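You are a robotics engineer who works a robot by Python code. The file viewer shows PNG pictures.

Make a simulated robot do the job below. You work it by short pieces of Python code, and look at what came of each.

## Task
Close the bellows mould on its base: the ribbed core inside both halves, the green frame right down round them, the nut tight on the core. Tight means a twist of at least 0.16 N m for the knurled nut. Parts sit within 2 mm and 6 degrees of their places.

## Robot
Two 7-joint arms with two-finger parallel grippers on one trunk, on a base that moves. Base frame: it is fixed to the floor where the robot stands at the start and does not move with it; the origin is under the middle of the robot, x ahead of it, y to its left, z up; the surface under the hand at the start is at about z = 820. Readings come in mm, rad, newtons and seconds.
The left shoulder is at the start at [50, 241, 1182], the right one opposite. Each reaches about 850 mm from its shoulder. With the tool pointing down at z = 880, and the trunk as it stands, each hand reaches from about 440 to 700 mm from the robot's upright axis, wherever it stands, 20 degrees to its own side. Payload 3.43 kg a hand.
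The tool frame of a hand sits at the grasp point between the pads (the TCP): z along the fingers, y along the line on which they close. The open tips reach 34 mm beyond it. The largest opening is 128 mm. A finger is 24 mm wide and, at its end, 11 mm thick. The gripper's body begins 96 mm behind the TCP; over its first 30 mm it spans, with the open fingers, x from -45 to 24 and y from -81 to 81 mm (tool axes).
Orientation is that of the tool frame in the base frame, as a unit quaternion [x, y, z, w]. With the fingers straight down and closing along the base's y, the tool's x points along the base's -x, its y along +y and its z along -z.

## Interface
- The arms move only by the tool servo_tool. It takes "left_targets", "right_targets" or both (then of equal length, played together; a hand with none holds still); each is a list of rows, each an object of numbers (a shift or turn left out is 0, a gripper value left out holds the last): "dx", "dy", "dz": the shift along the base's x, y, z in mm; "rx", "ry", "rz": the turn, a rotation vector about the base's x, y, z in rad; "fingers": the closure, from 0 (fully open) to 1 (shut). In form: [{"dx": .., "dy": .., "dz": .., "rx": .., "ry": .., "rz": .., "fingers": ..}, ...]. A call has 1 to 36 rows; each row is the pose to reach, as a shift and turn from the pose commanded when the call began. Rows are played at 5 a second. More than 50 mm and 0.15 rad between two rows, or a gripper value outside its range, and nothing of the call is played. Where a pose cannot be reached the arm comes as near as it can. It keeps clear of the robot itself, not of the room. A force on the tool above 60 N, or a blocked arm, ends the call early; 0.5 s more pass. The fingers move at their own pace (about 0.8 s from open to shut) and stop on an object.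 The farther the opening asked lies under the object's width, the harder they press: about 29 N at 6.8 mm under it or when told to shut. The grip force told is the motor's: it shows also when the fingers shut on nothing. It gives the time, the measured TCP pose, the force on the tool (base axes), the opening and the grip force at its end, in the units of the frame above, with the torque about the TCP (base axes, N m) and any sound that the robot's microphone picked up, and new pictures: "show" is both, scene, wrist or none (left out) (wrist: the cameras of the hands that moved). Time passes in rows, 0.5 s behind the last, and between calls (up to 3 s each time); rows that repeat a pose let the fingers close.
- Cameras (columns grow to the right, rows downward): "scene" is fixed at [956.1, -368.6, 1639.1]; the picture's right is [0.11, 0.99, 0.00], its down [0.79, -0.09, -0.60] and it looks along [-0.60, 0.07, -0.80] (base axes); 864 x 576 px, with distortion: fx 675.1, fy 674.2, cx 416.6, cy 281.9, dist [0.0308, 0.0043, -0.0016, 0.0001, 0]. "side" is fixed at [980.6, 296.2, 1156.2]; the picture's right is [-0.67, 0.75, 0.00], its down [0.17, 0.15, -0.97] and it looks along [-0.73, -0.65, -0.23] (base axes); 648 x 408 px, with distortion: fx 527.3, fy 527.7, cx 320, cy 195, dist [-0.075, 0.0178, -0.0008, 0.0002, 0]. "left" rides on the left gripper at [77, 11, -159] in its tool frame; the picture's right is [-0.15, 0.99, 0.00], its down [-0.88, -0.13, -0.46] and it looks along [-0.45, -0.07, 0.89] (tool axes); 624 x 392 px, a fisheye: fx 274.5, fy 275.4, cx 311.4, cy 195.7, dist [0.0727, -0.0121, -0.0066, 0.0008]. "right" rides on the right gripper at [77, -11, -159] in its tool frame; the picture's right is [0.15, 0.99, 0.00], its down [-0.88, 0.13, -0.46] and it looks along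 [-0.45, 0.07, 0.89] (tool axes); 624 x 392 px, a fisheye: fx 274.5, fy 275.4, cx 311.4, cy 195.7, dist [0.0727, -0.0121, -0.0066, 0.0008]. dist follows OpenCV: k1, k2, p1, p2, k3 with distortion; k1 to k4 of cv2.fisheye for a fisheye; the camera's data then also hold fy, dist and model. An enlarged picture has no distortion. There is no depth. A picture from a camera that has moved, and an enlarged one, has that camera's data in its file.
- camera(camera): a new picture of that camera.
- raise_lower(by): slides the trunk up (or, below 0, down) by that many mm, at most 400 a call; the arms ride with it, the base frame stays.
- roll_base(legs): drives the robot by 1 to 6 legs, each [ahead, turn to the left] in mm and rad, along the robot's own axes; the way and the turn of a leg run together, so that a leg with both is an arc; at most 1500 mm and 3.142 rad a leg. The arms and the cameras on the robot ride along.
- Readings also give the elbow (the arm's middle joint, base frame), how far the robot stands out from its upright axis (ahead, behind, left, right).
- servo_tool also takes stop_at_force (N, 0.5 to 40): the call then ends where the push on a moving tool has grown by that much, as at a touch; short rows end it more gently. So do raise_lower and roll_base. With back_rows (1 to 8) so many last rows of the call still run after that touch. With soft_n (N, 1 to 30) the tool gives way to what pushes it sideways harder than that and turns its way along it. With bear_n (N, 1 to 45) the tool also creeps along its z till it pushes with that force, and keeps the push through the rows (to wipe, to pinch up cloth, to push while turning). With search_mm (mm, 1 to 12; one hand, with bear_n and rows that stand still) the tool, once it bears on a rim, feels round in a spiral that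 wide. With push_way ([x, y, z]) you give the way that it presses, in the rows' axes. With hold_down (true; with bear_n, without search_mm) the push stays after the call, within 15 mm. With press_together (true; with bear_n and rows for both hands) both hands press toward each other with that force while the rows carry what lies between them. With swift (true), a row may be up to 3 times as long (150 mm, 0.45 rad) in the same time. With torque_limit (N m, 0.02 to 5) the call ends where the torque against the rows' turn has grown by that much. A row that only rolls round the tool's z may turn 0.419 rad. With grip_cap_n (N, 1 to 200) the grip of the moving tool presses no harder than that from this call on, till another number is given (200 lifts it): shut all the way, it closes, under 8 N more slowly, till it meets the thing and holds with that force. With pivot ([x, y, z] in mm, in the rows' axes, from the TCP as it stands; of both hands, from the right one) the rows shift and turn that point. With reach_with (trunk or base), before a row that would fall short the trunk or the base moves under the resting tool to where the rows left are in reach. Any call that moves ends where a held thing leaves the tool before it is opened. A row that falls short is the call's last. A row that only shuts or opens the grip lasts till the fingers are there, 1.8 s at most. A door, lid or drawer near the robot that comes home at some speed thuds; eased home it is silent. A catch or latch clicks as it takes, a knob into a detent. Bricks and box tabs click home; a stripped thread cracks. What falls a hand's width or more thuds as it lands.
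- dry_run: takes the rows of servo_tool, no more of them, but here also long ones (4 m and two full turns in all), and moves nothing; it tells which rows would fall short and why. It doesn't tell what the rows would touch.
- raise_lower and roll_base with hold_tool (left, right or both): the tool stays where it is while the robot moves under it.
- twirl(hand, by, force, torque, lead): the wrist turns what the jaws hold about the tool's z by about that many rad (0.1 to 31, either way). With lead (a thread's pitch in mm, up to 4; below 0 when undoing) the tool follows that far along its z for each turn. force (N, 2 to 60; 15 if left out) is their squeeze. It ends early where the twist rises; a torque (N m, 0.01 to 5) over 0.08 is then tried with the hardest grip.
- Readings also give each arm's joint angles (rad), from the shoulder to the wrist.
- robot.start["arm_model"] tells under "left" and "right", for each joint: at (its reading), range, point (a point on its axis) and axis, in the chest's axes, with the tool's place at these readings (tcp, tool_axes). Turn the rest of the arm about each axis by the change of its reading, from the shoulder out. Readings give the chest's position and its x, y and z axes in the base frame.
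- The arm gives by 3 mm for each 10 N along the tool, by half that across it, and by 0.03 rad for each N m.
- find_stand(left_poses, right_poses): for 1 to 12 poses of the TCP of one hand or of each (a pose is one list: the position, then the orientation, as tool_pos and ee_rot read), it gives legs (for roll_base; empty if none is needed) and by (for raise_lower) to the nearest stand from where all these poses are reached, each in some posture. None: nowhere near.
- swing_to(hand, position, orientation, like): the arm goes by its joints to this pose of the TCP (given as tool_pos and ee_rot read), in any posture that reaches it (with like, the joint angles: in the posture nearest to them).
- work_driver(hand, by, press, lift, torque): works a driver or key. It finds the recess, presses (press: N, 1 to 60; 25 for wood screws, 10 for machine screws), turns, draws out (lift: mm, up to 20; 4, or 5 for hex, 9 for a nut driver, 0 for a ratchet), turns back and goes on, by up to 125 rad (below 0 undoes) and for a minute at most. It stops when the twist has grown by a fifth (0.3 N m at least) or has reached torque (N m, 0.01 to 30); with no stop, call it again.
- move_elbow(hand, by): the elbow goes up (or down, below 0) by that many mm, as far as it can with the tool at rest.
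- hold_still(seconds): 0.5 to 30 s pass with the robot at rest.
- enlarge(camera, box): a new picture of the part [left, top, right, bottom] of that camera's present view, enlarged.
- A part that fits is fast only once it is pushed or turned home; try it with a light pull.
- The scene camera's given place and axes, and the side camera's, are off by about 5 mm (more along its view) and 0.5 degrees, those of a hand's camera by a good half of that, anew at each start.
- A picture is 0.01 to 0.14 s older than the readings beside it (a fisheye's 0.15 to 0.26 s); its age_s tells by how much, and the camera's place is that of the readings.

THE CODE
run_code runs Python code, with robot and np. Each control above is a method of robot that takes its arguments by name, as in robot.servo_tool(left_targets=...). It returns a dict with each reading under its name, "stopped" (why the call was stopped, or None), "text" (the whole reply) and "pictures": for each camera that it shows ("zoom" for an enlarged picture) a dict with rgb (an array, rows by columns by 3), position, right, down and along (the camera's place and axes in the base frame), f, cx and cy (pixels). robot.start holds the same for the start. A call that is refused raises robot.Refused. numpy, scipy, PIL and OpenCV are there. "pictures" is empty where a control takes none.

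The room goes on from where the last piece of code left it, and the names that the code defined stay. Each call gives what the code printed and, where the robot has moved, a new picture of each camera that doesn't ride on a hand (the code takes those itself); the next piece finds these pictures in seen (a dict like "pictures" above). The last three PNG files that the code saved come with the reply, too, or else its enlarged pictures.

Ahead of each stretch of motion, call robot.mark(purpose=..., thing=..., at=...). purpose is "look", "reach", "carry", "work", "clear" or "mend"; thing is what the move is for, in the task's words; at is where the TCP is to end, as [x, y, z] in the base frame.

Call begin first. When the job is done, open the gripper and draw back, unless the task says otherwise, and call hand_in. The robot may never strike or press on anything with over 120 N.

Request:
begin()

```text
The code runs in /workdir/runs/start0.
t: 0.0
left_tool_pos: [365.5, -64.9, 1157.5]
left_ee_rot: [0.0, 1.0, -0.001, 0.0]
left_contact_force: [-0.4, 0.5, 0.2]
left_torque: [-0.03, -0.02, -0.02]
left_grip_width: 127.9
left_grasp_force: 0.1
left_joint angles: [2.11, 0.016, -1.51, 1.417, -1.044, 1.71, -1.686]
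left_elbow: [314.6, 226.5, 1343.6]
right_tool_pos: [288.5, -333.1, 1105.3]
right_ee_rot: [0.001, 1.0, 0.0, 0.0]
right_contact_force: [-0.9, -0.6, 0.1]
right_torque: [0.02, -0.01, -0.04]
right_grip_width: 128.1
right_grasp_force: 0.1
right_joint angles: [-0.073, 1.868, 0.557, 2.244, -1.037, 1.735, -2.327]
right_elbow: [72.1, -534.7, 1279.9]
trunk travel left (down, up): [-353.0, 48.0]
robot x, y, heading: [0.3, 0.8, 0.002]
stands out: [412.0, 280.0, 294.0, 605.0]
chest position: [0.2, -0.7, 1181.5]
chest axes: [[1.0, 0.0, 0.0], [0.0, 1.0, 0.0], [0.0, 0.0, 1.0]]
at 0 s; pictures: scene, side
```

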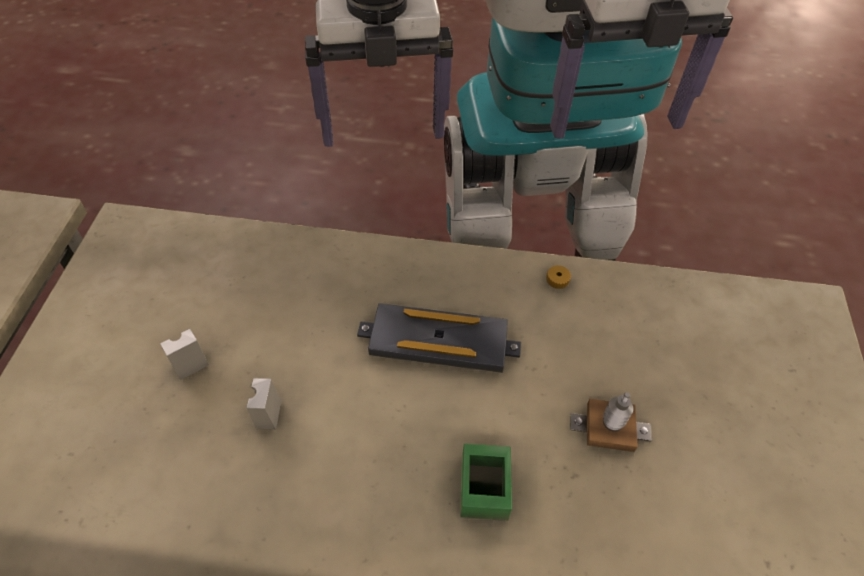

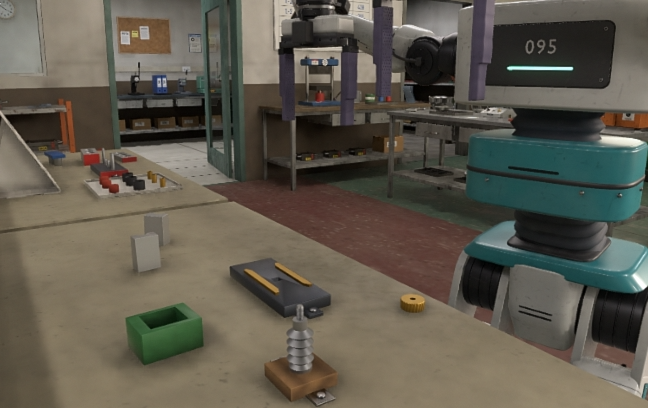

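```python
import json, os
from PIL import Image
print(robot.start.keys())
print(robot.start['arm_model'])
for k,v in robot.start['pictures'].items():
    print(k,{a:b for a,b in v.items() if a!='rgb'})
Z={}
def zoom(cam,box,name):
    r=robot.enlarge(camera=cam,box=box)
    p=r['pictures']['zoom']
    Z[name]=p
    Image.fromarray(p['rgb']).save(name+'.png')
    print(name,p['rgb'].shape,{a:b for a,b in p.items() if a!='rgb'})
    return p
zoom('scene',[350,280,530,400],'s_base')
zoom('scene',[150,315,310,435],'s_halves')
zoom('scene',[555,370,675,460],'s_core')
```

```text
dict_keys(['stopped', 'text', 't', 'left_tool_pos', 'left_ee_rot', 'left_contact_force', 'left_torque', 'left_grip_width', 'left_grasp_force', 'left_joint angles', 'left_elbow', 'right_tool_pos', 'right_ee_rot', 'right_contact_force', 'right_torque', 'right_grip_width', 'right_grasp_force', 'right_joint angles', 'right_elbow', 'trunk travel left (down, up)', 'robot x, y, heading', 'stands out', 'chest position', 'chest axes', 'pictures', 'arm_model'])
{'left': {'at': [2.10993, 0.01588, -1.50919, 1.41703, -1.04371, 1.7099, -1.68564], 'range': [[-1.15192, 2.96706], [-0.40143, 2.56563], [-2.56563, 2.56563], [0.03491, 2.51327], [-2.86234, 2.86234], [-2.00713, 2.00713], [-3.00197, 3.00197]], 'point': [[50.0, 176.7, 0.0], [50.0, 241.1, 0.0], [129.8, 242.6, 47.7], [315.6, 226.1, 160.4], [343.6, 135.0, 183.6], [366.7, -65.7, 212.0], [366.7, -65.7, 157.0]], 'axis': [[0.0, -1.0, 0.0], [-0.5134, 0.0, 0.8581], [-0.858, -0.0158, -0.5134], [0.5133, -0.0615, -0.856], [-0.1136, 0.9838, -0.1388], [0.9934, 0.1147, -0.0002], [0.0001, 0.0002, 1.0]], 'slides': [False, False, False, False, False, False, False], 'tcp': [366.7, -65.7, -24.0], 'tool_axes': [[-1.0, -0.0001, 0.0001], [-0.0001, 1.0, -0.0002], [-0.0001, -0.0002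, -1.0]]}, 'right': {'at': [-0.07365, 1.86698, 0.55624, 2.24414, -1.03638, 1.73451, -2.3267], 'range': [[-1.15192, 2.96706], [-0.40143, 2.56563], [-2.56563, 2.56563], [0.03491, 2.51327], [-2.86234, 2.86234], [-2.00713, 2.00713], [-3.00197, 3.00197]], 'point': [[50.0, -176.8, 0.0], [50.0, -241.2, 0.0], [52.0, -330.1, 27.1], [74.3, -534.6, 99.0], [150.8, -478.8, 124.8], [289.0, -332.5, 158.1], [289.0, -332.5, 103.1]], 'axis': [[0.0, -1.0, 0.0], [-0.9973, 0.0, 0.0735], [0.0214, -0.9565, 0.291], [-0.4669, 0.2478, 0.8489], [0.6778, 0.7169, 0.1635], [-0.7266, 0.687, -0.0002], [0.0004, 0.0002, -1.0]], 'slides': [False, False, False, False, False, False, False], 'tcp': [289.1, -332.5, -77.9], 'tool_axes': [[-1.0, 0.0015, -0.0004], [0.0015, 1.0, 0.0002], [0.0004, 0.0002, -1.0]]}}
scene {'position': array([ 956.1, -368.6, 1639.1]), 'right': array([0.1099, 0.9939, 0.    ]), 'down': array([ 0.793 , -0.0877, -0.6029]), 'along': array([-0.5993,  0.0663, -0.7978]), 'f': 675.1, 'cx': 416.6, 'cy': 281.9, 'fy': 674.2, 'dist': array([ 0.0308,  0.0043, -0.0016,  0.0001,  0.    ]), 'model': 'radial', 'age_s': 0.112}
right {'position': array([ 211.5, -344.4, 1263.8]), 'right': array([-1.442e-01,  9.895e-01,  7.000e-04]), 'down': array([0.8809, 0.1281, 0.4555]), 'along': array([ 0.4507,  0.0662, -0.8902]), 'f': 274.5, 'cx': 311.4, 'cy': 195.7, 'fy': 275.4, 'dist': array([ 0.0727, -0.0121, -0.0066,  0.0008]), 'model': 'fisheye', 'age_s': 0.254}
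left {'position': array([ 289.8,  -55. , 1316. ]), 'right': array([1.476e-01, 9.890e-01, 8.000e-04]), 'down': array([ 0.8803, -0.1317,  0.4557]), 'along': array([ 0.4509, -0.0667, -0.8901]), 'f': 274.5, 'cx': 311.4, 'cy': 195.7, 'fy': 275.4, 'dist': array([ 0.0727, -0.0121, -0.0066,  0.0008]), 'model': 'fisheye', 'age_s': 0.165}
side {'position': array([ 980.6,  296.2, 1156.2]), 'right': array([-0.6654,  0.7465,  0.    ]), 'down': array([ 0.1709,  0.1523, -0.9734]), 'along': array([-0.7267, -0.6477, -0.2289]), 'f': 527.3, 'cx': 320.0, 'cy': 195.0, 'fy': 527.7, 'dist': array([-0.075 ,  0.0178, -0.0008,  0.0002,  0.    ]), 'model': 'radial', 'age_s': 0.117}
s_base (576, 864, 3) {'position': array([ 956.1, -368.6, 1639.1]), 'right': array([0.1099, 0.9939, 0.    ]), 'down': array([ 0.793 , -0.0877, -0.6029]), 'along': array([-0.5993,  0.0663, -0.7978]), 'f': 3237.4, 'cx': 320.1, 'cy': 9.0, 'age_s': 0.112}
s_halves (576, 864, 3) {'position': array([ 956.1, -368.6, 1639.1]), 'right': array([0.1099, 0.9939, 0.    ]), 'down': array([ 0.793 , -0.0877, -0.6029]), 'along': array([-0.5993,  0.0663, -0.7978]), 'f': 3241.9, 'cx': 1324.6, 'cy': -159.5, 'age_s': 0.112}
s_core (576, 864, 3) {'position': array([ 956.1, -368.6, 1639.1]), 'right': array([0.1099, 0.9939, 0.    ]), 'down': array([ 0.793 , -0.0877, -0.6029]), 'along': array([-0.5993,  0.0663, -0.7978]), 'f': 4321.5, 'cx': -832.9, 'cy': -563.4, 'age_s': 0.112}
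at 0 s; pictures: s_base.png, s_halves.png, s_core.png
```

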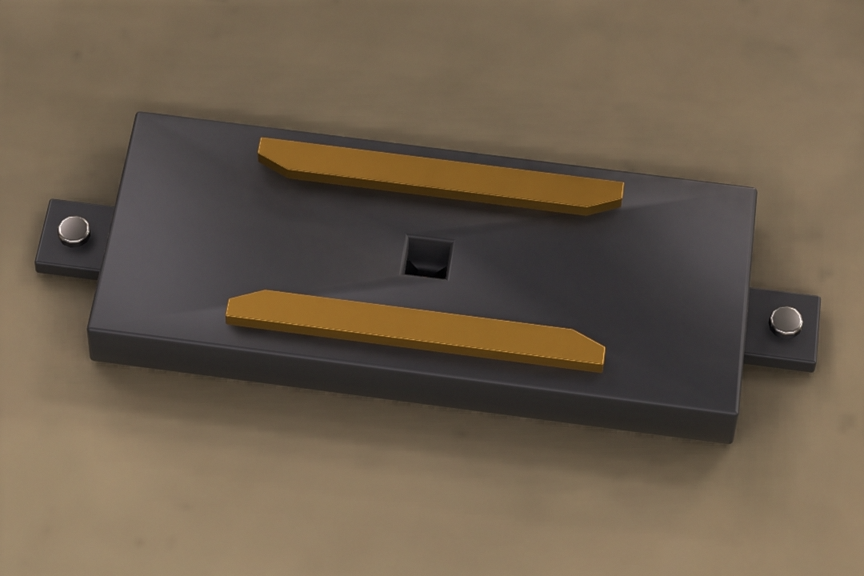

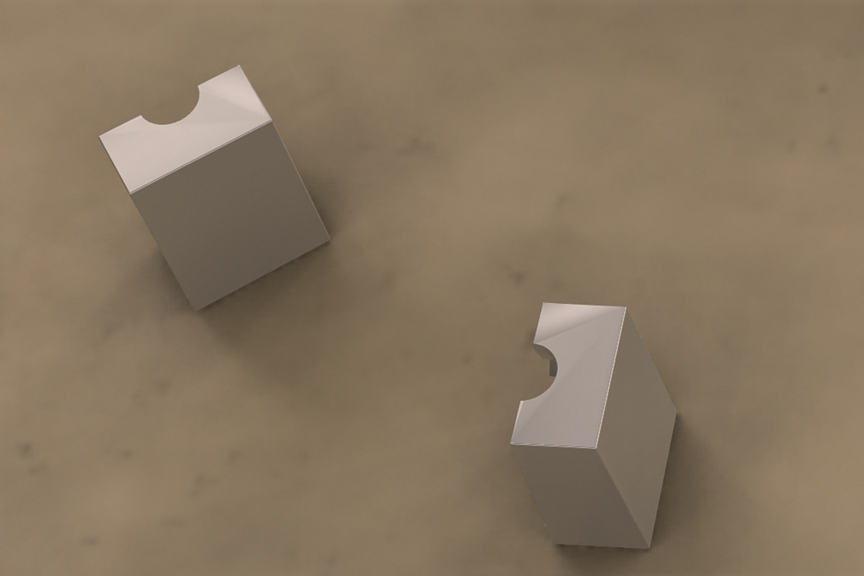

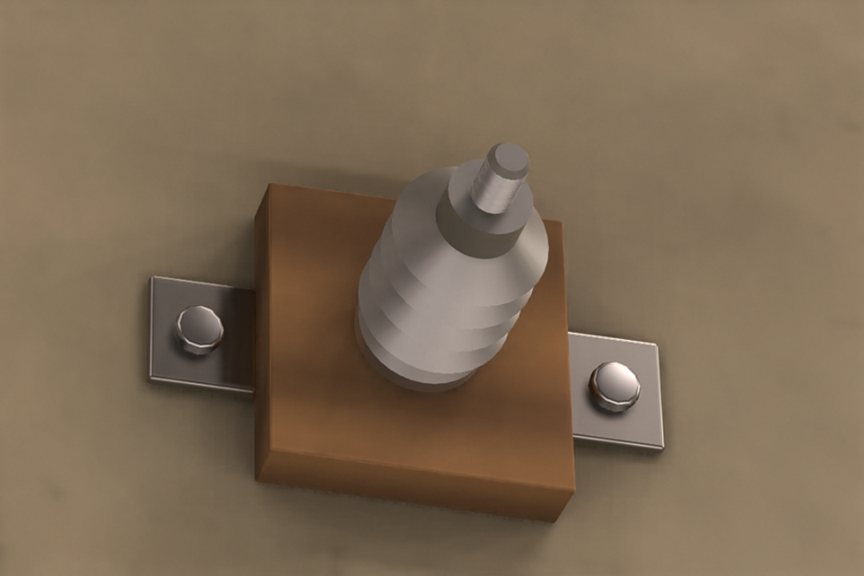

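```python
zoom('side',[220,245,340,325],'d_base')
zoom('side',[95,200,215,280],'d_halves')
zoom('side',[225,295,385,408],'d_core')
```

```text
d_base (411, 648, 3) {'position': array([ 980.6,  296.2, 1156.2]), 'right': array([-0.6654,  0.7465,  0.    ]), 'down': array([ 0.1709,  0.1523, -0.9734]), 'along': array([-0.7267, -0.6477, -0.2289]), 'f': 2674.2, 'cx': 528.6, 'cy': -253.7, 'age_s': 0.117}
d_halves (411, 648, 3) {'position': array([ 980.6,  296.2, 1156.2]), 'right': array([-0.6654,  0.7465,  0.    ]), 'down': array([ 0.1709,  0.1523, -0.9734]), 'along': array([-0.7267, -0.6477, -0.2289]), 'f': 2662.8, 'cx': 1167.1, 'cy': -25.6, 'age_s': 0.117}
d_core (411, 648, 3) {'position': array([ 980.6,  296.2, 1156.2]), 'right': array([-0.6654,  0.7465,  0.    ]), 'down': array([ 0.1709,  0.1523, -0.9734]), 'along': array([-0.7267, -0.6477, -0.2289]), 'f': 1867.7, 'cx': 378.0, 'cy': -355.3, 'age_s': 0.117}
at 0 s; pictures: d_base.png, d_halves.png, d_core.png
```

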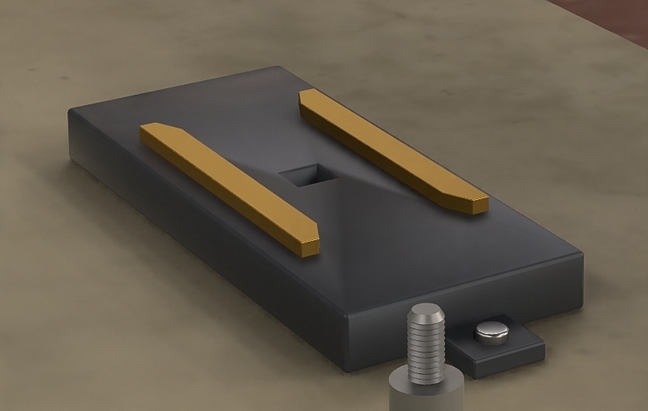

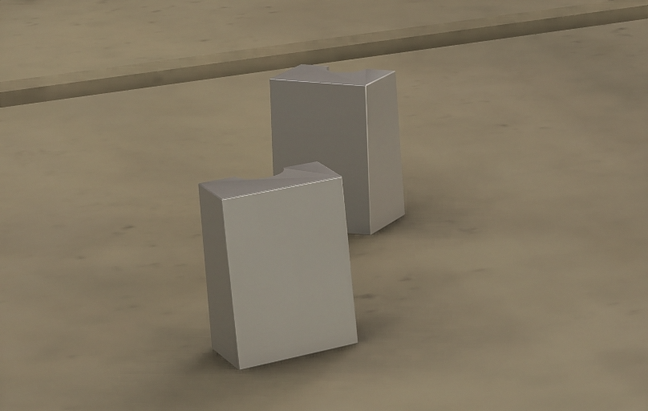

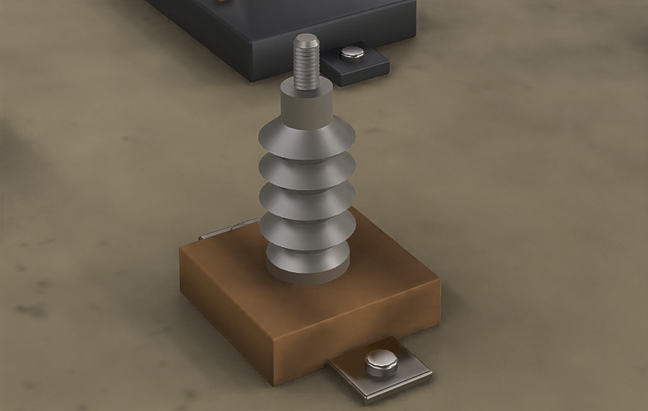

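```python
zoom('scene',[420,432,556,528],'s_frame')
zoom('side',[105,290,225,370],'d_frame')
zoom('scene',[520,250,600,304],'s_nut')
```

```text
s_frame (576, 864, 3) {'position': array([ 956.1, -368.6, 1639.1]), 'right': array([0.1099, 0.9939, 0.    ]), 'down': array([ 0.793 , -0.0877, -0.6029]), 'along': array([-0.5993,  0.0663, -0.7978]), 'f': 4060.8, 'cx': 3.3, 'cy': -902.8, 'age_s': 0.112}
d_frame (411, 648, 3) {'position': array([ 980.6,  296.2, 1156.2]), 'right': array([-0.6654,  0.7465,  0.    ]), 'down': array([ 0.1709,  0.1523, -0.9734]), 'along': array([-0.7267, -0.6477, -0.2289]), 'f': 2601.5, 'cx': 1101.2, 'cy': -471.2, 'age_s': 0.117}
s_nut (576, 864, 3) {'position': array([ 956.1, -368.6, 1639.1]), 'right': array([0.1099, 0.9939, 0.    ]), 'down': array([ 0.793 , -0.0877, -0.6029]), 'along': array([-0.5993,  0.0663, -0.7978]), 'f': 7202.6, 'cx': -1095.3, 'cy': 339.9, 'age_s': 0.112}
at 0 s; pictures: s_frame.png, d_frame.png, s_nut.png
```

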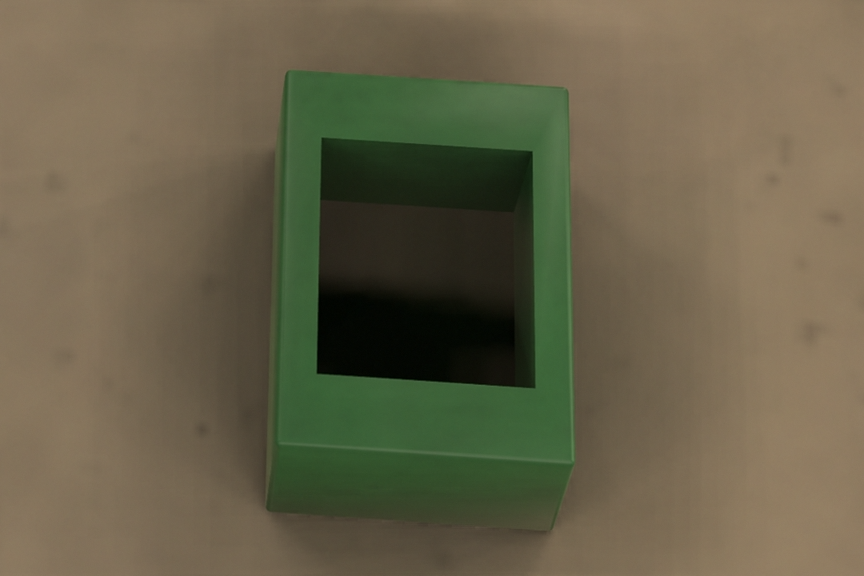

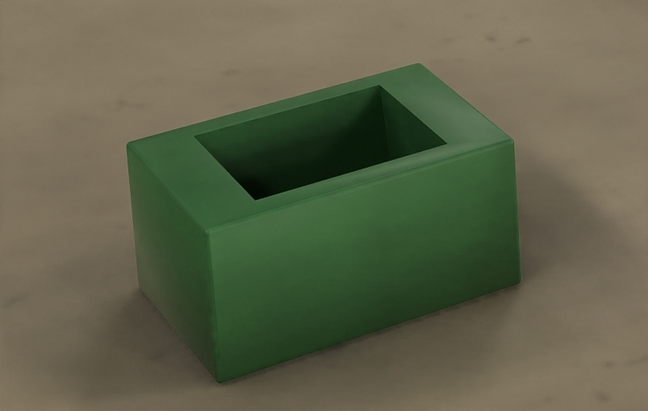

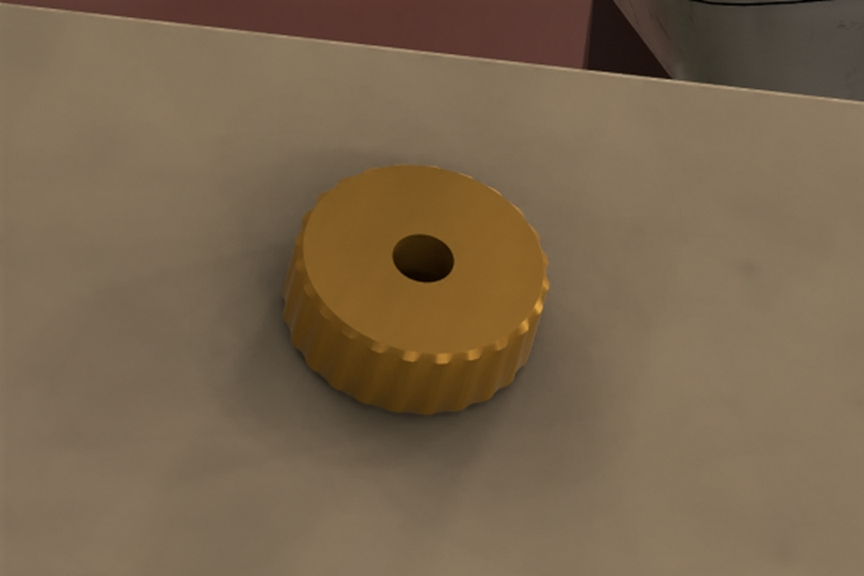

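```python
zoom('side',[375,278,450,328],'d_nut')
for c in ['left','right']:
    p=robot.camera(camera=c)['pictures'][c]
    Z[c+'0']=p
    Image.fromarray(p['rgb']).resize((1248,784),Image.LANCZOS).save(c+'0.png')
```

```text
d_nut (411, 648, 3) {'position': array([ 980.6,  296.2, 1156.2]), 'right': array([-0.6654,  0.7465,  0.    ]), 'down': array([ 0.1709,  0.1523, -0.9734]), 'along': array([-0.7267, -0.6477, -0.2289]), 'f': 4248.7, 'cx': -426.9, 'cy': -670.7, 'age_s': 0.117}
at 0 s; pictures: d_nut.png, left0.png, right0.png
```

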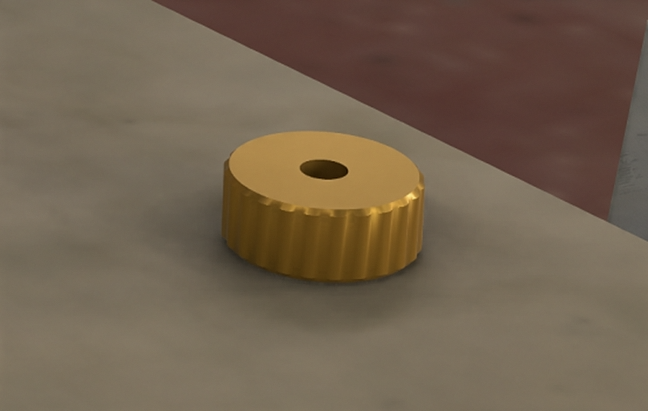

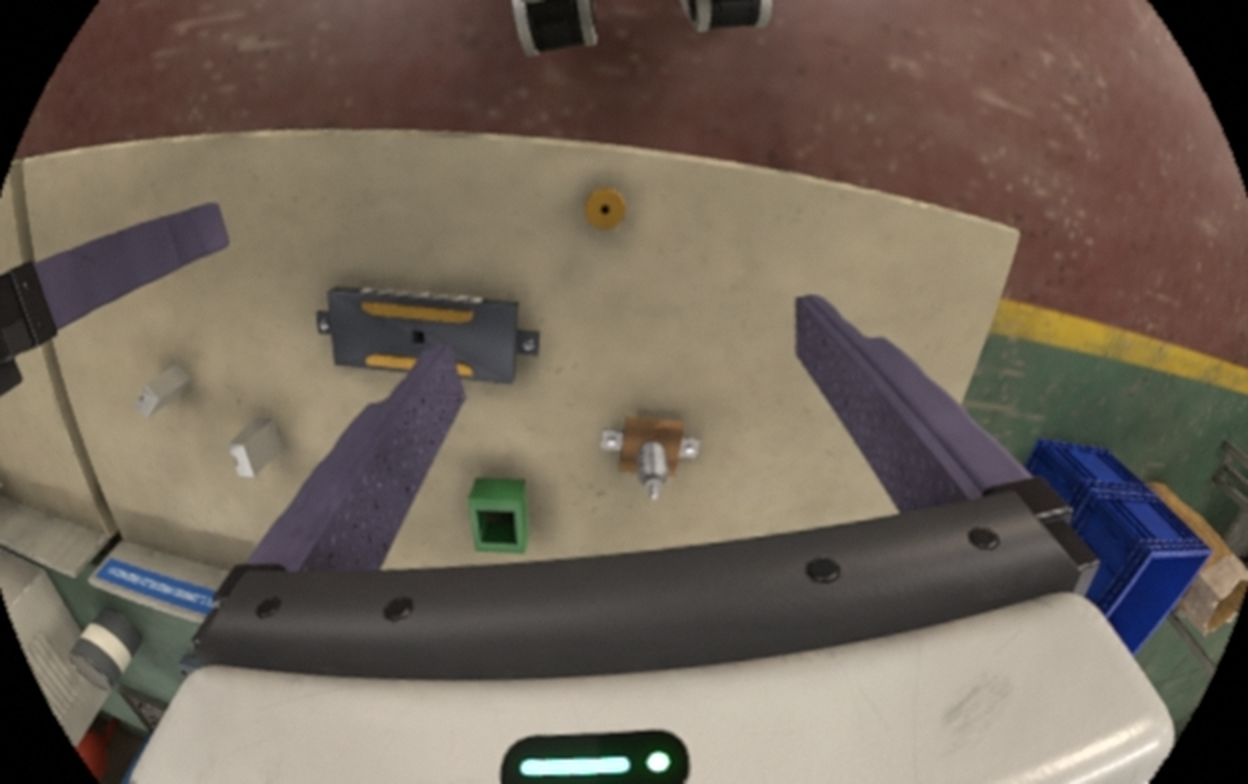

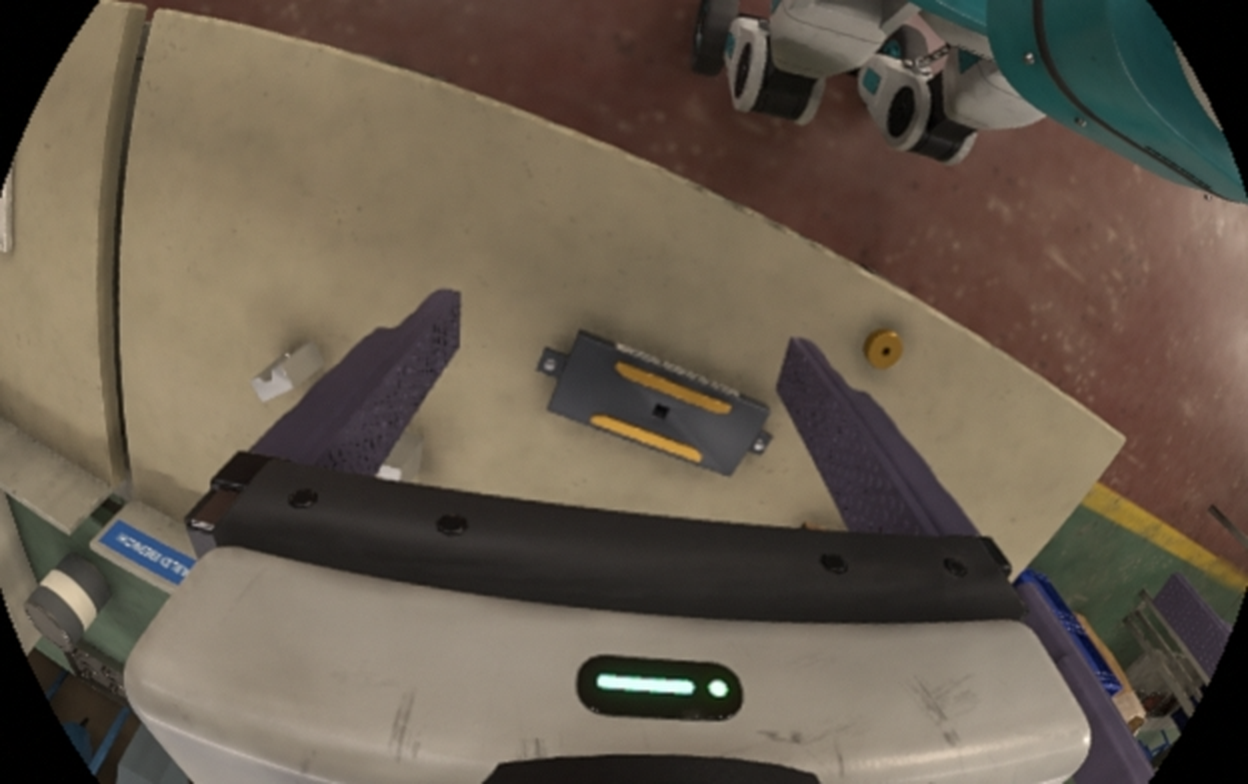

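```python
zoom('right',[262,155,394,245],'r_base')
zoom('left',[150,130,280,210],'l_base')
zoom('right',[112,160,177,210],'r_halfA')
```

```text
r_base (624, 624, 3) {'position': array([ 211.5, -344.4, 1263.8]), 'right': array([-1.442e-01,  9.895e-01,  7.000e-04]), 'down': array([0.8809, 0.1281, 0.4555]), 'along': array([ 0.4507,  0.0662, -0.8902]), 'f': 1262.8, 'cx': 231.2, 'cy': 291.2, 'age_s': 0.254}
l_base (624, 624, 3) {'position': array([ 289.8,  -55. , 1316. ]), 'right': array([1.476e-01, 9.890e-01, 8.000e-04]), 'down': array([ 0.8803, -0.1317,  0.4557]), 'along': array([ 0.4509, -0.0667, -0.8901]), 'f': 1145.8, 'cx': 755.4, 'cy': 432.4, 'age_s': 0.165}
r_halfA (624, 624, 3) {'position': array([ 211.5, -344.4, 1263.8]), 'right': array([-1.442e-01,  9.895e-01,  7.000e-04]), 'down': array([0.8809, 0.1281, 0.4555]), 'along': array([ 0.4507,  0.0662, -0.8902]), 'f': 1889.9, 'cx': 1612.6, 'cy': 398.4, 'age_s': 0.254}
at 0 s; pictures: r_base.png, l_base.png, r_halfA.png
```

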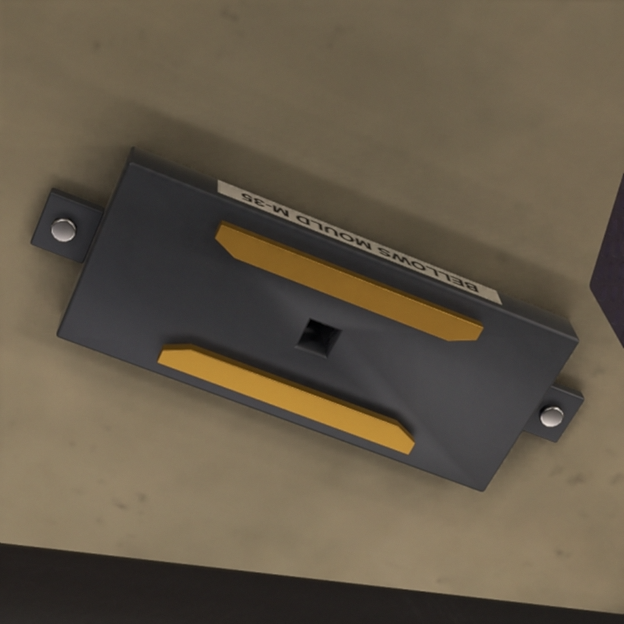

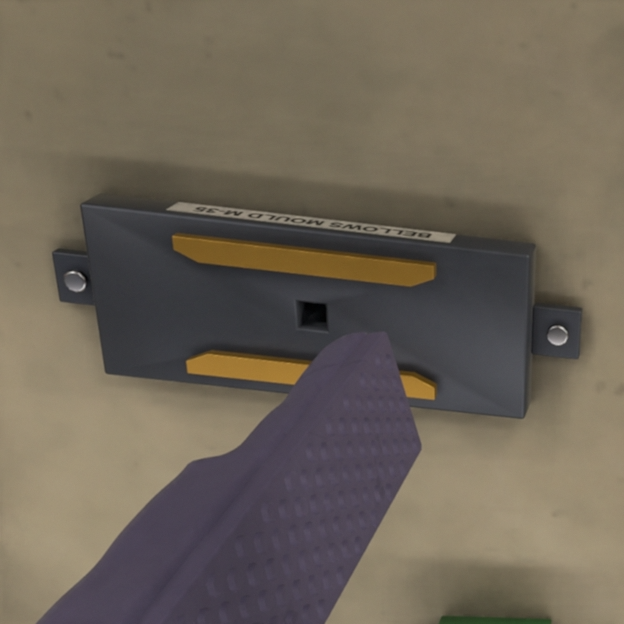

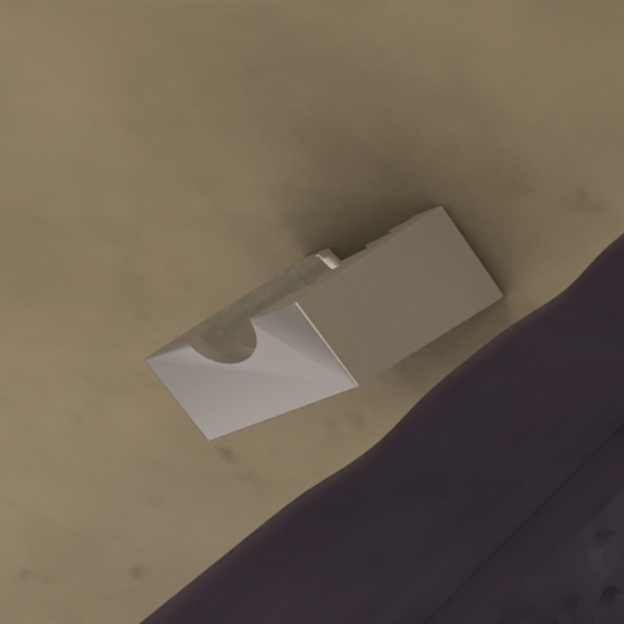

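```python
zoom('left',[55,170,160,250],'l_halves')
zoom('left',[215,225,290,285],'l_frame')
zoom('left',[285,195,370,260],'l_core')
```

```text
l_halves (624, 624, 3) {'position': array([ 289.8,  -55. , 1316. ]), 'right': array([1.476e-01, 9.890e-01, 8.000e-04]), 'down': array([ 0.8803, -0.1317,  0.4557]), 'along': array([ 0.4509, -0.0667, -0.8901]), 'f': 947.6, 'cx': 1193.2, 'cy': 244.7, 'age_s': 0.165}
l_frame (624, 624, 3) {'position': array([ 289.8,  -55. , 1316. ]), 'right': array([1.476e-01, 9.890e-01, 8.000e-04]), 'down': array([ 0.8803, -0.1317,  0.4557]), 'along': array([ 0.4509, -0.0667, -0.8901]), 'f': 2109.8, 'cx': 788.8, 'cy': -165.1, 'age_s': 0.165}
l_core (624, 624, 3) {'position': array([ 289.8,  -55. , 1316. ]), 'right': array([1.476e-01, 9.890e-01, 8.000e-04]), 'down': array([ 0.8803, -0.1317,  0.4557]), 'along': array([ 0.4509, -0.0667, -0.8901]), 'f': 1967.2, 'cx': 192.3, 'cy': 78.5, 'age_s': 0.165}
at 0 s; pictures: l_halves.png, l_frame.png, l_core.png
```

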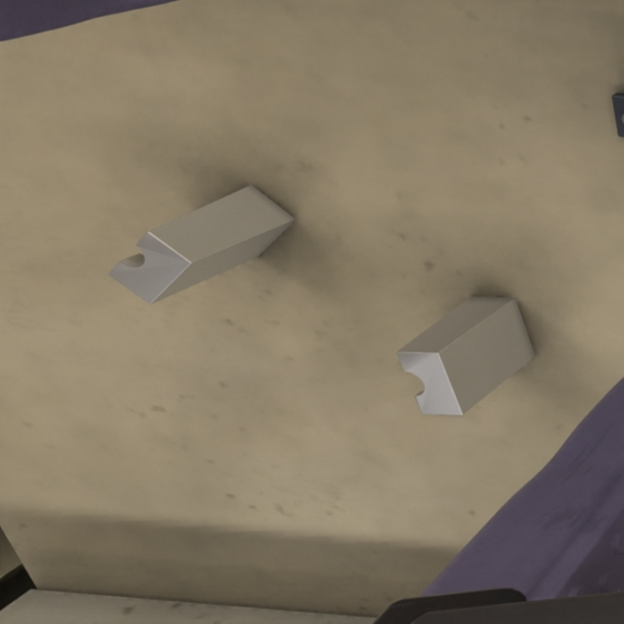

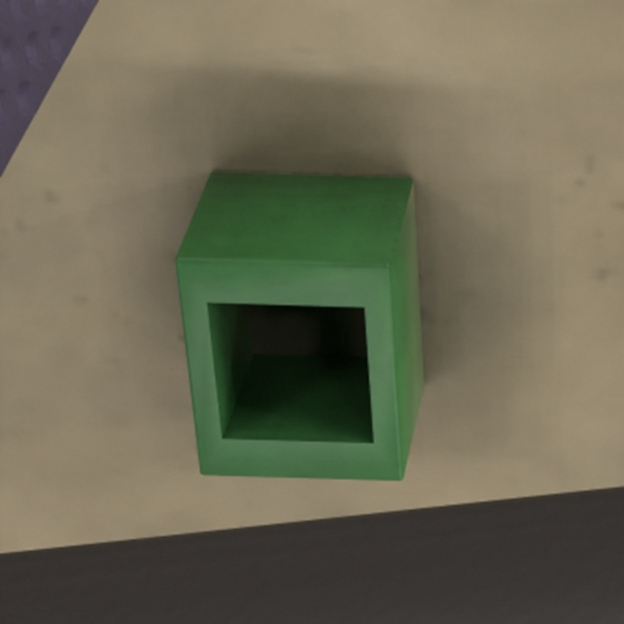

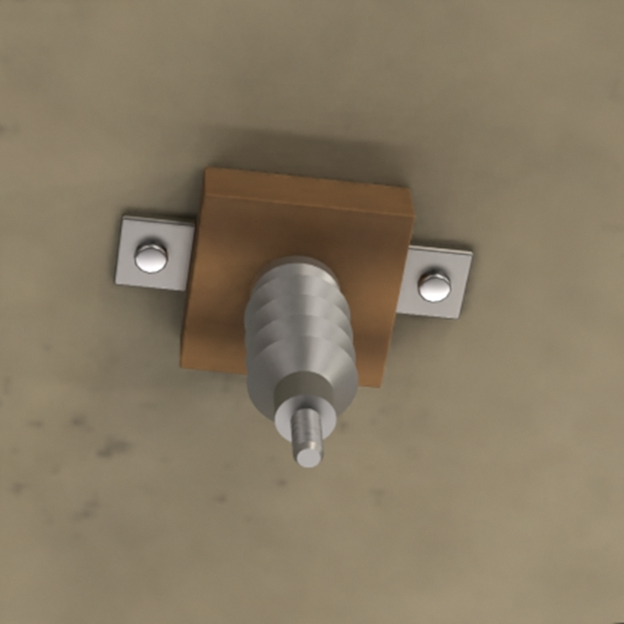

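```python
from scipy.optimize import least_squares
from scipy.spatial.transform import Rotation as Rot
import cv2
def camR(p):
    R=np.array([p['right'],p['down'],p['along']],float).T
    u,s,vt=np.linalg.svd(R); return u@vt
def proj(p,X,corr=None):
    R=camR(p); c=np.array(p['position'],float)
    if corr is not None:
        c=c+R@corr[:3]; R=R@Rot.from_rotvec(corr[3:]).as_matrix()
    Y=(np.atleast_2d(X)-c)@R
    return np.c_[p['f']*Y[:,0]/Y[:,2]+p['cx'],p['f']*Y[:,1]/Y[:,2]+p['cy']]
def ray(p,uv,corr=None):
    R=camR(p); c=np.array(p['position'],float)
    if corr is not None:
        c=c+R@corr[:3]; R=R@Rot.from_rotvec(corr[3:]).as_matrix()
    d=R@np.array([(uv[0]-p['cx'])/p['f'],(uv[1]-p['cy'])/p['f'],1]); return c,d/np.linalg.norm(d)
def onz(p,uv,z,corr=None):
    c,d=ray(p,uv,corr); return c+d*(z-c[2])/d[2]
def tri(obs,corrs={}):
    A=np.zeros((3,3));b=np.zeros(3)
    for n,uv in obs.items():
        c,d=ray(Z[n],uv,corrs.get(n[0])); M=np.eye(3)-np.outer(d,d);A+=M;b+=M@c
    return np.linalg.solve(A,b)
P={
'b_n-':{'s_base':(137,113),'d_base':(279,66),'r_base':(130,160),'l_base':(81,205)},
'b_n+':{'s_base':(757,187),'d_base':(584,252),'r_base':(578,339),'l_base':(535,252)},
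'b_f+':{'s_base':(738,414),'d_base':(348,316),'r_base':(484,491),'l_base':(525,417)},
'b_f-':{'s_base':(89,329),'d_base':(68,110),'r_base':(57,334),'l_base':(105,373)},
'bb_f+':{'s_base':(733,443),'d_base':(348,373)},
'bb_f-':{'s_base':(90,360),'d_base':(70,160)},
'h_n-':{'s_base':(407,235),'d_base':(318,163),'r_base':(309,318),'l_base':(297,300)},
'h_n+':{'s_base':(454,240),'d_base':(339,177),'r_base':(341,330),'l_base':(327,303)},
'h_f+':{'s_base':(449,280),'d_base':(298,187),'r_base':(328,358),'l_base':(329,333)},
'h_f-':{'s_base':(401,274),'d_base':(277,172),'r_base':(296,346),'l_base':(297,329)},
'r_n-':{'s_base':(261,138),'d_base':(314,89),'r_base':(220,224),'l_base':(172,236)},
'r_n+':{'s_base':(624,183),'d_base':(489,197),'r_base':(483,329),'l_base':(436,265)},
'r_f+':{'s_base':(604,364),'d_base':(303,244),'r_base':(410,454),'l_base':(434,399)},
'r_f-':{'s_base':(226,316),'d_base':(140,126),'r_base':(158,362),'l_base':(188,373)},
'A_f-':{'s_halves':(99,136),'r_halfA':(145,360),'l_halves':(109,273),'d_halves':(303,65)},
'A_f+':{'s_halves':(240,65),'r_halfA':(296,302),'l_halves':(149,232),'d_halves':(396,70)},
'A_b+':{'s_halves':(272,121),'r_halfA':(357,386),'l_halves':(191,263),'d_halves':(366,86)},
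'A_b-':{'s_halves':(131,193),'r_halfA':(209,440),'l_halves':(153,303),'d_halves':(270,79)},
'Ab_b+':{'s_halves':(330,240),'r_halfA':(503,295),'l_halves':(295,220),'d_halves':(370,235)},
'Ab_f+':{'r_halfA':(442,205),'l_halves':(251,184),'d_halves':(405,214)},
'B_fn':{'s_halves':(543,303),'l_halves':(398,352),'d_halves':(318,162)},
'B_bn':{'s_halves':(626,307),'l_halves':(439,353),'d_halves':(342,177)},
'B_bf':{'s_halves':(596,448),'l_halves':(462,415),'d_halves':(222,199)},
'B_ff':{'s_halves':(511,444),'l_halves':(422,413),'d_halves':(199,183)},
'Bb_bn':{'s_halves':(677,411),'l_halves':(514,298),'d_halves':(357,343)},
'Bb_bf':{'s_halves':(650,548),'l_halves':(535,353),'d_halves':(240,369)},
'Bb_ff':{'s_halves':(557,544),'d_halves':(213,348)},
'F_n-':{'s_frame':(287,70),'d_frame':(419,63),'l_frame':(177,259)},
'F_n+':{'s_frame':(568,87),'d_frame':(514,139),'l_frame':(390,265)},
'F_f+':{'s_frame':(574,462),'d_frame':(209,233),'l_frame':(403,480)},
'F_f-':{'s_frame':(277,443),'d_frame':(126,143),'l_frame':(200,474)},
'Fi_n-':{'s_frame':(322,138),'d_frame':(380,85),'l_frame':(207,303)},
'Fi_n+':{'s_frame':(533,151),'d_frame':(447,144),'l_frame':(365,308)},
'Fi_f+':{'s_frame':(535,388),'d_frame':(255,200),'l_frame':(374,443)},
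'Fi_f-':{'s_frame':(317,374),'d_frame':(194,136),'l_frame':(222,438)},
'Fb_f+':{'s_frame':(552,531),'d_frame':(219,383)},
'Fb_f-':{'s_frame':(267,511),'d_frame':(139,287)},
'Fb_n+':{'d_frame':(521,283),'l_frame':(413,178)},
'C_top':{'s_core':(509,159),'d_core':(306,37),'l_core':(308,457)},
'C_sh':{'s_core':(490,197),'d_core':(306.5,86),'l_core':(305.5,420)},
'S_n-':{'s_core':(270,183),'l_core':(204,194)},
'S_n+':{'s_core':(563,222),'d_core':(441,279),'l_core':(415,216)},
'S_f+':{'s_core':(576,490),'d_core':(273,340),'l_core':(382,387)},
'S_f-':{'s_core':(271,449),'d_core':(179,247),'l_core':(180,367)},
'N':{'s_nut':(423,258),'d_nut':(324,169)},
}
names=list(P); cams='sdlr'
X0=np.array([tri(P[n]) for n in names])
def res(v):
    co={c:v[6*i:6*i+6] for i,c in enumerate(cams)}
    X=v[24:].reshape(-1,3); r=[]
    for n,x in zip(names,X):
        for k,uv in P[n].items():
            r+=list((proj(Z[k],x,co[k[0]])[0]-uv)/1.2)
    for c in cams:
        s=1 if c in 'sd' else .55
        r+=list(co[c][:3]/(np.array([3,3,5])*s))+list(co[c][3:]/(0.005*s))
    return np.array(r)
sol=least_squares(res,np.r_[np.zeros(24),X0.ravel()],loss='soft_l1',x_scale='jac')
CO={c:sol.x[6*i:6*i+6] for i,c in enumerate(cams)}
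XX=dict(zip(names,sol.x[24:].reshape(-1,3)))
np.set_printoptions(precision=4,suppress=True,linewidth=160)
print(CO)
for n in names: print(n,XX[n].round(1),[np.linalg.norm(proj(Z[k],XX[n],CO[k[0]])[0]-uv).round(1).item() for k,uv in P[n].items()])
```

```text
{'s': array([ 1.1322, -1.9256, -3.1293,  0.0003,  0.0039,  0.0037]), 'd': array([-1.0344,  1.236 ,  0.6388,  0.0018, -0.0018, -0.0008]), 'l': array([-0.1666, -1.1034,  4.6335,  0.001 ,  0.0019, -0.0029]), 'r': array([-0.0898,  0.9527, -2.7787, -0.0014,  0.0002,  0.0046])}
b_n- [ 382.8 -356.5  835.1] [0.8, 0.6, 1.7, 1.3]
b_n+ [ 431.9 -174.1  835.6] [0.5, 0.9, 1.7, 6.5]
b_f+ [ 508.1 -194.5  835.8] [0.7, 0.5, 0.3, 0.8]
b_f- [ 458.6 -377.   835.5] [1.1, 1.1, 0.9, 1.2]
bb_f+ [ 508.3 -194.4  819.1] [0.3, 0.3]
bb_f- [ 458.4 -377.5  817.7] [0.7, 0.8]
h_n- [ 437.1 -280.5  836.1] [0.5, 0.7, 0.8, 1.7]
h_n+ [ 440.6 -267.2  836.2] [0.5, 0.0, 1.0, 0.2]
h_f+ [ 454.3 -270.6  836.2] [0.4, 1.4, 1.2, 0.3]
h_f- [ 450.5 -284.2  836.2] [0.0, 1.1, 1.4, 0.1]
r_n- [ 400.5 -320.4  840.7] [0.6, 0.4, 0.5, 0.5]
r_n+ [ 429.5 -214.2  840.9] [0.7, 0.1, 1.6, 2.0]
r_f+ [ 490.6 -230.7  841.1] [0.4, 0.8, 1.0, 1.3]
r_f- [ 462.  -336.8  841.1] [0.6, 0.6, 0.5, 0.5]
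A_f- [ 445.1 -648.6  877.8] [0.9, 0.9, 1.0, 1.4]
A_f+ [ 425.6 -612.   877.9] [0.6, 0.3, 0.5, 0.9]
A_b+ [ 445.4 -601.8  877.8] [0.5, 0.4, 0.5, 0.9]
A_b- [ 464.8 -638.2  877.8] [0.6, 0.6, 2.0, 0.5]
Ab_b+ [ 449.1 -599.9  818.2] [0.1, 0.6, 1.2, 0.1]
Ab_f+ [ 425.5 -611.9  818.4] [0.5, 1.3, 0.6]
B_fn [ 512.  -525.2  877.9] [0.6, 1.1, 0.5]
B_bn [ 515.8 -503.2  877.9] [0.4, 0.8, 0.2]
B_bf [ 556.6 -510.4  878.3] [0.1, 0.5, 0.4]
B_ff [ 552.8 -532.3  878.2] [0.5, 0.7, 0.4]
Bb_bn [ 516.6 -499.3  818.6] [0.7, 1.1, 0.9]
Bb_bf [ 557.3 -506.3  818.5] [0.5, 2.4, 0.8]
Bb_ff [ 553.3 -531.5  818.7] [0.2, 0.2]
F_n- [ 622.6 -269.5  858.4] [0.8, 0.6, 1.0]
F_n+ [ 632.8 -213.1  858.6] [0.0, 0.3, 0.3]
F_f+ [ 708.3 -227.   858.3] [0.4, 0.7, 1.2]
F_f- [ 698.2 -283.6  858.4] [0.8, 1.1, 0.7]
Fi_n- [ 637.9 -264.8  858.8] [0.2, 0.7, 0.6]
Fi_n+ [ 645.8 -222.9  859. ] [0.5, 0.6, 0.3]
Fi_f+ [ 693.4 -231.9  859. ] [0.1, 0.2, 0.3]
Fi_f- [ 685.6 -273.7  858.8] [0.6, 0.4, 0.6]
Fb_f+ [ 709.  -227.2  819.5] [0.7, 0.8]
Fb_f- [ 698.5 -283.4  819.1] [0.4, 0.4]
Fb_n+ [ 633.1 -213.1  819.1] [0.1, 0.1]
C_top [604.9 -71.  910. ] [0.9, 1.4, 0.3]
C_sh [605.  -70.7 894.4] [0.3, 0.7, 0.4]
S_n- [568.5 -91.6 834.6] [0.6, 1.0]
S_n+ [584.2 -33.9 834.5] [0.2, 0.4, 0.5]
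S_f+ [641.4 -49.4 834.7] [0.4, 0.5, 0.8]
S_f- [ 625.9 -107.1  834.5] [0.4, 0.1, 0.5]
N [358.  -79.8 832.2] [0.0, 0.0]
at 0 s; pictures: none, as the robot has not moved
```

```python
for n,uv in [('s_frame',(321,200)),('s_frame',(514,212)),('l_frame',(248,353)),('l_frame',(366,357))]:
    x=onz(Z[n],uv,819.1,CO[n[0]]); a=np.radians(-10.5); c=np.array([665.6,-248.3])
    print(n,x.round(1),((x[:2]-c)@np.array([[np.cos(a),-np.sin(a)],[np.sin(a),np.cos(a)]])).round(1))
def undist(p,uv):
    K=np.array([[p['f'],0,p['cx']],[0,p['fy'],p['cy']],[0,0,1]])
    if p['model']=='radial': n=cv2.undistortPoints(np.array([[uv]],float),K,p['dist'])[0,0]
    else: n=cv2.fisheye.undistortPoints(np.array([[uv]],float),K,p['dist'])[0,0]
    return (n[0]*p['f']+p['cx'],n[1]*p['f']+p['cy'])
S=robot.start['pictures']['scene']
for uv in [(105,203),(841,287)]: print('table',onz(S,undist(S,uv),819,CO['s']))
BC=np.array([445.5,-275.6]); BA=np.radians(74.85); U=np.array([np.cos(BA),np.sin(BA)]); V=np.array([np.sin(BA),-np.cos(BA)])
for uv in [(290,170),(588,207),(267,290),(572,329),(258,152),(228,299)]:
    x=onz(Z['s_base'],uv,841,CO['s']); print('rail',((x[:2]-BC)@U).round(1),((x[:2]-BC)@V).round(1))
def Rt(theta):
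    t=np.radians(theta); x=np.array([np.cos(t),np.sin(t),0]); z=np.array([0,0,-1.]); return Rot.from_matrix(np.c_[x,np.cross(z,x),z])
def pose(p,th): return [float(a) for a in p]+[float(a) for a in Rt(th).as_quat()]
PS={'core':pose([605,-71,880],105),'core_up':pose([605,-71,930],105),'base':pose([445,-275,880],105),'B':pose([535,-516,870],80),'Bp':pose([462,-215,888],75),'A':pose([447,-624,870],27),'Ap':pose([428,-337,888],-105),'F':pose([665.6,-248.3,865],-100),'F2':pose([665.6,-248.3,865],-10),'Fp':pose([445,-275,970],-15),'N':pose([358,-80,855],60)}
for k,v in PS.items():
    print(k,robot.find_stand(right_poses=[v])['text'])
print(robot.find_stand(right_poses=list(PS.values()))['text'])
```

```text
s_frame [ 635.4 -262.1  819.1] [-27.2 -19. ]
s_frame [ 642.6 -222.1  819.1] [-27.3  21.6]
l_frame [ 688.7 -276.4  819.1] [ 27.8 -23.4]
l_frame [ 695.3 -241.8  819.1] [28.1 11.8]
table [ 115.3445 -791.1021  819.    ]
table [421.1794 337.2301 819.    ]
rail -44.4 -21.3
rail 45.1 -21.4
rail -44.5 21.5
rail 44.7 21.4
rail -54.9 -26.3
rail -55.3 26.2
core legs: [[150.0, 0.0]]
by: 0.0
core_up legs: [[0.0, 0.785], [106.1, 0.0], [0.0, -0.785]]
by: 0.0
base legs: []
by: 0.0
B legs: [[0.0, -0.785], [106.1, 0.0], [0.0, 0.785]]
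by: 0.0
Bp legs: []
by: 0.0
A legs: [[0.0, -0.785], [106.1, 0.0], [0.0, 0.785]]
by: 0.0
Ap legs: []
by: 0.0
F legs: [[150.0, 0.0]]
by: 0.0
F2 legs: [[150.0, 0.0]]
by: 0.0
Fp legs: []
by: 0.0
N legs: []
by: 0.0
legs: [[75.0, 0.0], [0.0, 0.262]]
by: 0.0
at 0 s; pictures: scene, side
```

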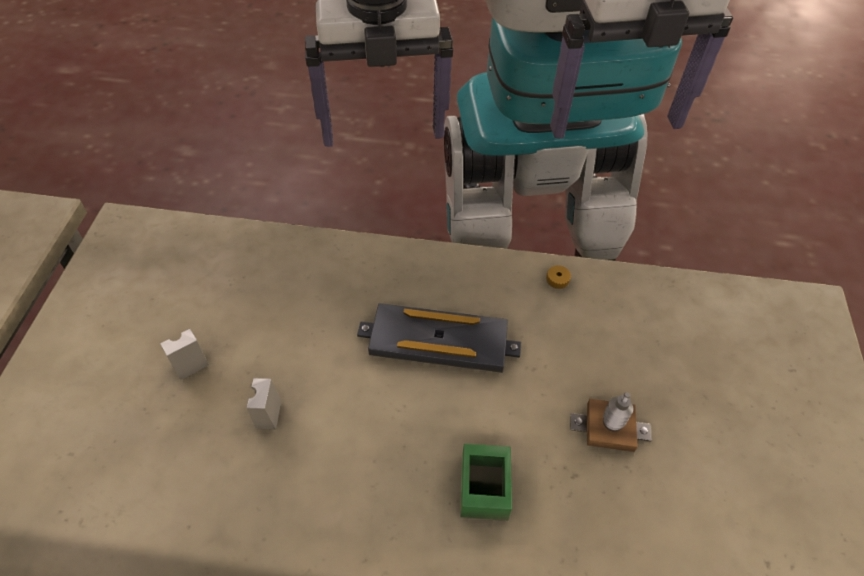

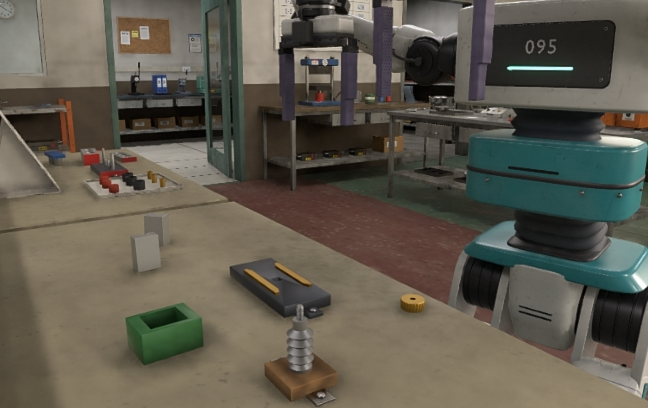

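```python
p0=np.array(robot.start['right_tool_pos'])
def row(d,rv=(0,0,0),f=None):
    r=dict(dx=float(d[0]),dy=float(d[1]),dz=float(d[2]),rx=float(rv[0]),ry=float(rv[1]),rz=float(rv[2]))
    if f is not None: r['fingers']=float(f)
    return r
T={'core':([605,-71,880],105),'core_up':([605,-71,950],105),'base':([445,-275,880],105),'B':([535,-516,870],80),'Bp':([462,-215,888],75),'A':([447,-624,870],27),'Ap':([428,-337,888],-105),'F':([665.6,-248.3,865],-100),'F2':([665.6,-248.3,865],-10),'Fp':([445,-275,970],-15),'N':([358,-80,855],60)}
for k,(p,th) in T.items():
    d=np.array(p)-p0; a=np.radians(th-180)
    r=robot.dry_run(right_targets=[row(d*s,(0,0,a*s)) for s in (.25,.5,.75,1)])
    print(k,r['text'])
zoom('scene',[400,20,700,290],'s_robot')
zoom('side',[420,100,648,408],'d_robot')
zoom('right',[320,0,624,160],'r_robot')
```

```text
core right hand would fall short: row 3, 4 (row 3: joint 1, 2 at its end (1 is at the shoulder); short by 63.0 mm and 0.175 rad; another posture of the arm reaches the last pose; with reach_with the robot looks for a place from which the rows are in reach)
core_up right hand would fall short: row 3, 4 (row 3: joint 1, 2 at its end (1 is at the shoulder); short by 50.0 mm and 0.14 rad; another posture of the arm reaches the last pose; with reach_with the robot looks for a place from which the rows are in reach)
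base every row is in reach
B right hand would fall short: row 4 (row 4: joint 1 at its end (1 is at the shoulder); short by 8.0 mm and 0.035 rad; another posture of the arm reaches the last pose; with reach_with the robot looks for a place from which the rows are in reach)
Bp every row is in reach
A every row is in reach
Ap every row is in reach
F right hand would fall short: row 3, 4 (row 3: joint 1, 2 at its end (1 is at the shoulder); short by 21.0 mm and 0.209 rad; no clear posture reaches the last pose from here; it does with the base 100.0 mm ahead and 0.0 to the left; it does with the tool turned by [-0.052, -0.262, 0.0] rad about the base axes; with reach_with the robot looks for a place from which the rows are in reach)
F2 right hand would fall short: row 3, 4 (row 3: joint 1, 2 at its end (1 is at the shoulder); short by 24.0 mm and 0.157 rad; no clear posture reaches the last pose from here; it does with the base 100.0 mm ahead and 0.0 to the left; it does with the tool turned by [-0.052, -0.262, 0.0] rad about the base axes; with reach_with the robot looks for a place from which the rows are in reach)
Fp every row is in reach
N right hand would fall short: row 3, 4 (row 3: the arm would meet the other arm; short by 51.0 mm and 0.297 rad; another posture of the arm reaches the last pose; with reach_with the robot looks for a place from which the rows are in reach)
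s_robot (576, 864, 3) {'position': array([ 956.1, -368.6, 1639.1]), 'right': array([0.1099, 0.9939, 0.    ]), 'down': array([ 0.793 , -0.0877, -0.6029]), 'along': array([-0.5993,  0.0663, -0.7978]), 'f': 1446.7, 'cx': 147.7, 'cy': 558.2, 'age_s': 0.112}
d_robot (411, 648, 3) {'position': array([ 980.6,  296.2, 1156.2]), 'right': array([-0.6654,  0.7465,  0.    ]), 'down': array([ 0.1709,  0.1523, -0.9734]), 'along': array([-0.7267, -0.6477, -0.2289]), 'f': 678.2, 'cx': 196.0, 'cy': 125.4, 'age_s': 0.117}
r_robot (624, 624, 3) {'position': array([ 211.5, -344.4, 1263.8]), 'right': array([-0.1442,  0.9895,  0.0007]), 'down': array([0.8809, 0.1281, 0.4555]), 'along': array([ 0.4507,  0.0662, -0.8902]), 'f': 295.3, 'cx': -9.4, 'cy': 633.1, 'age_s': 0.254}
at 0 s; pictures: scene, side, s_robot.png, d_robot.png, r_robot.png
```

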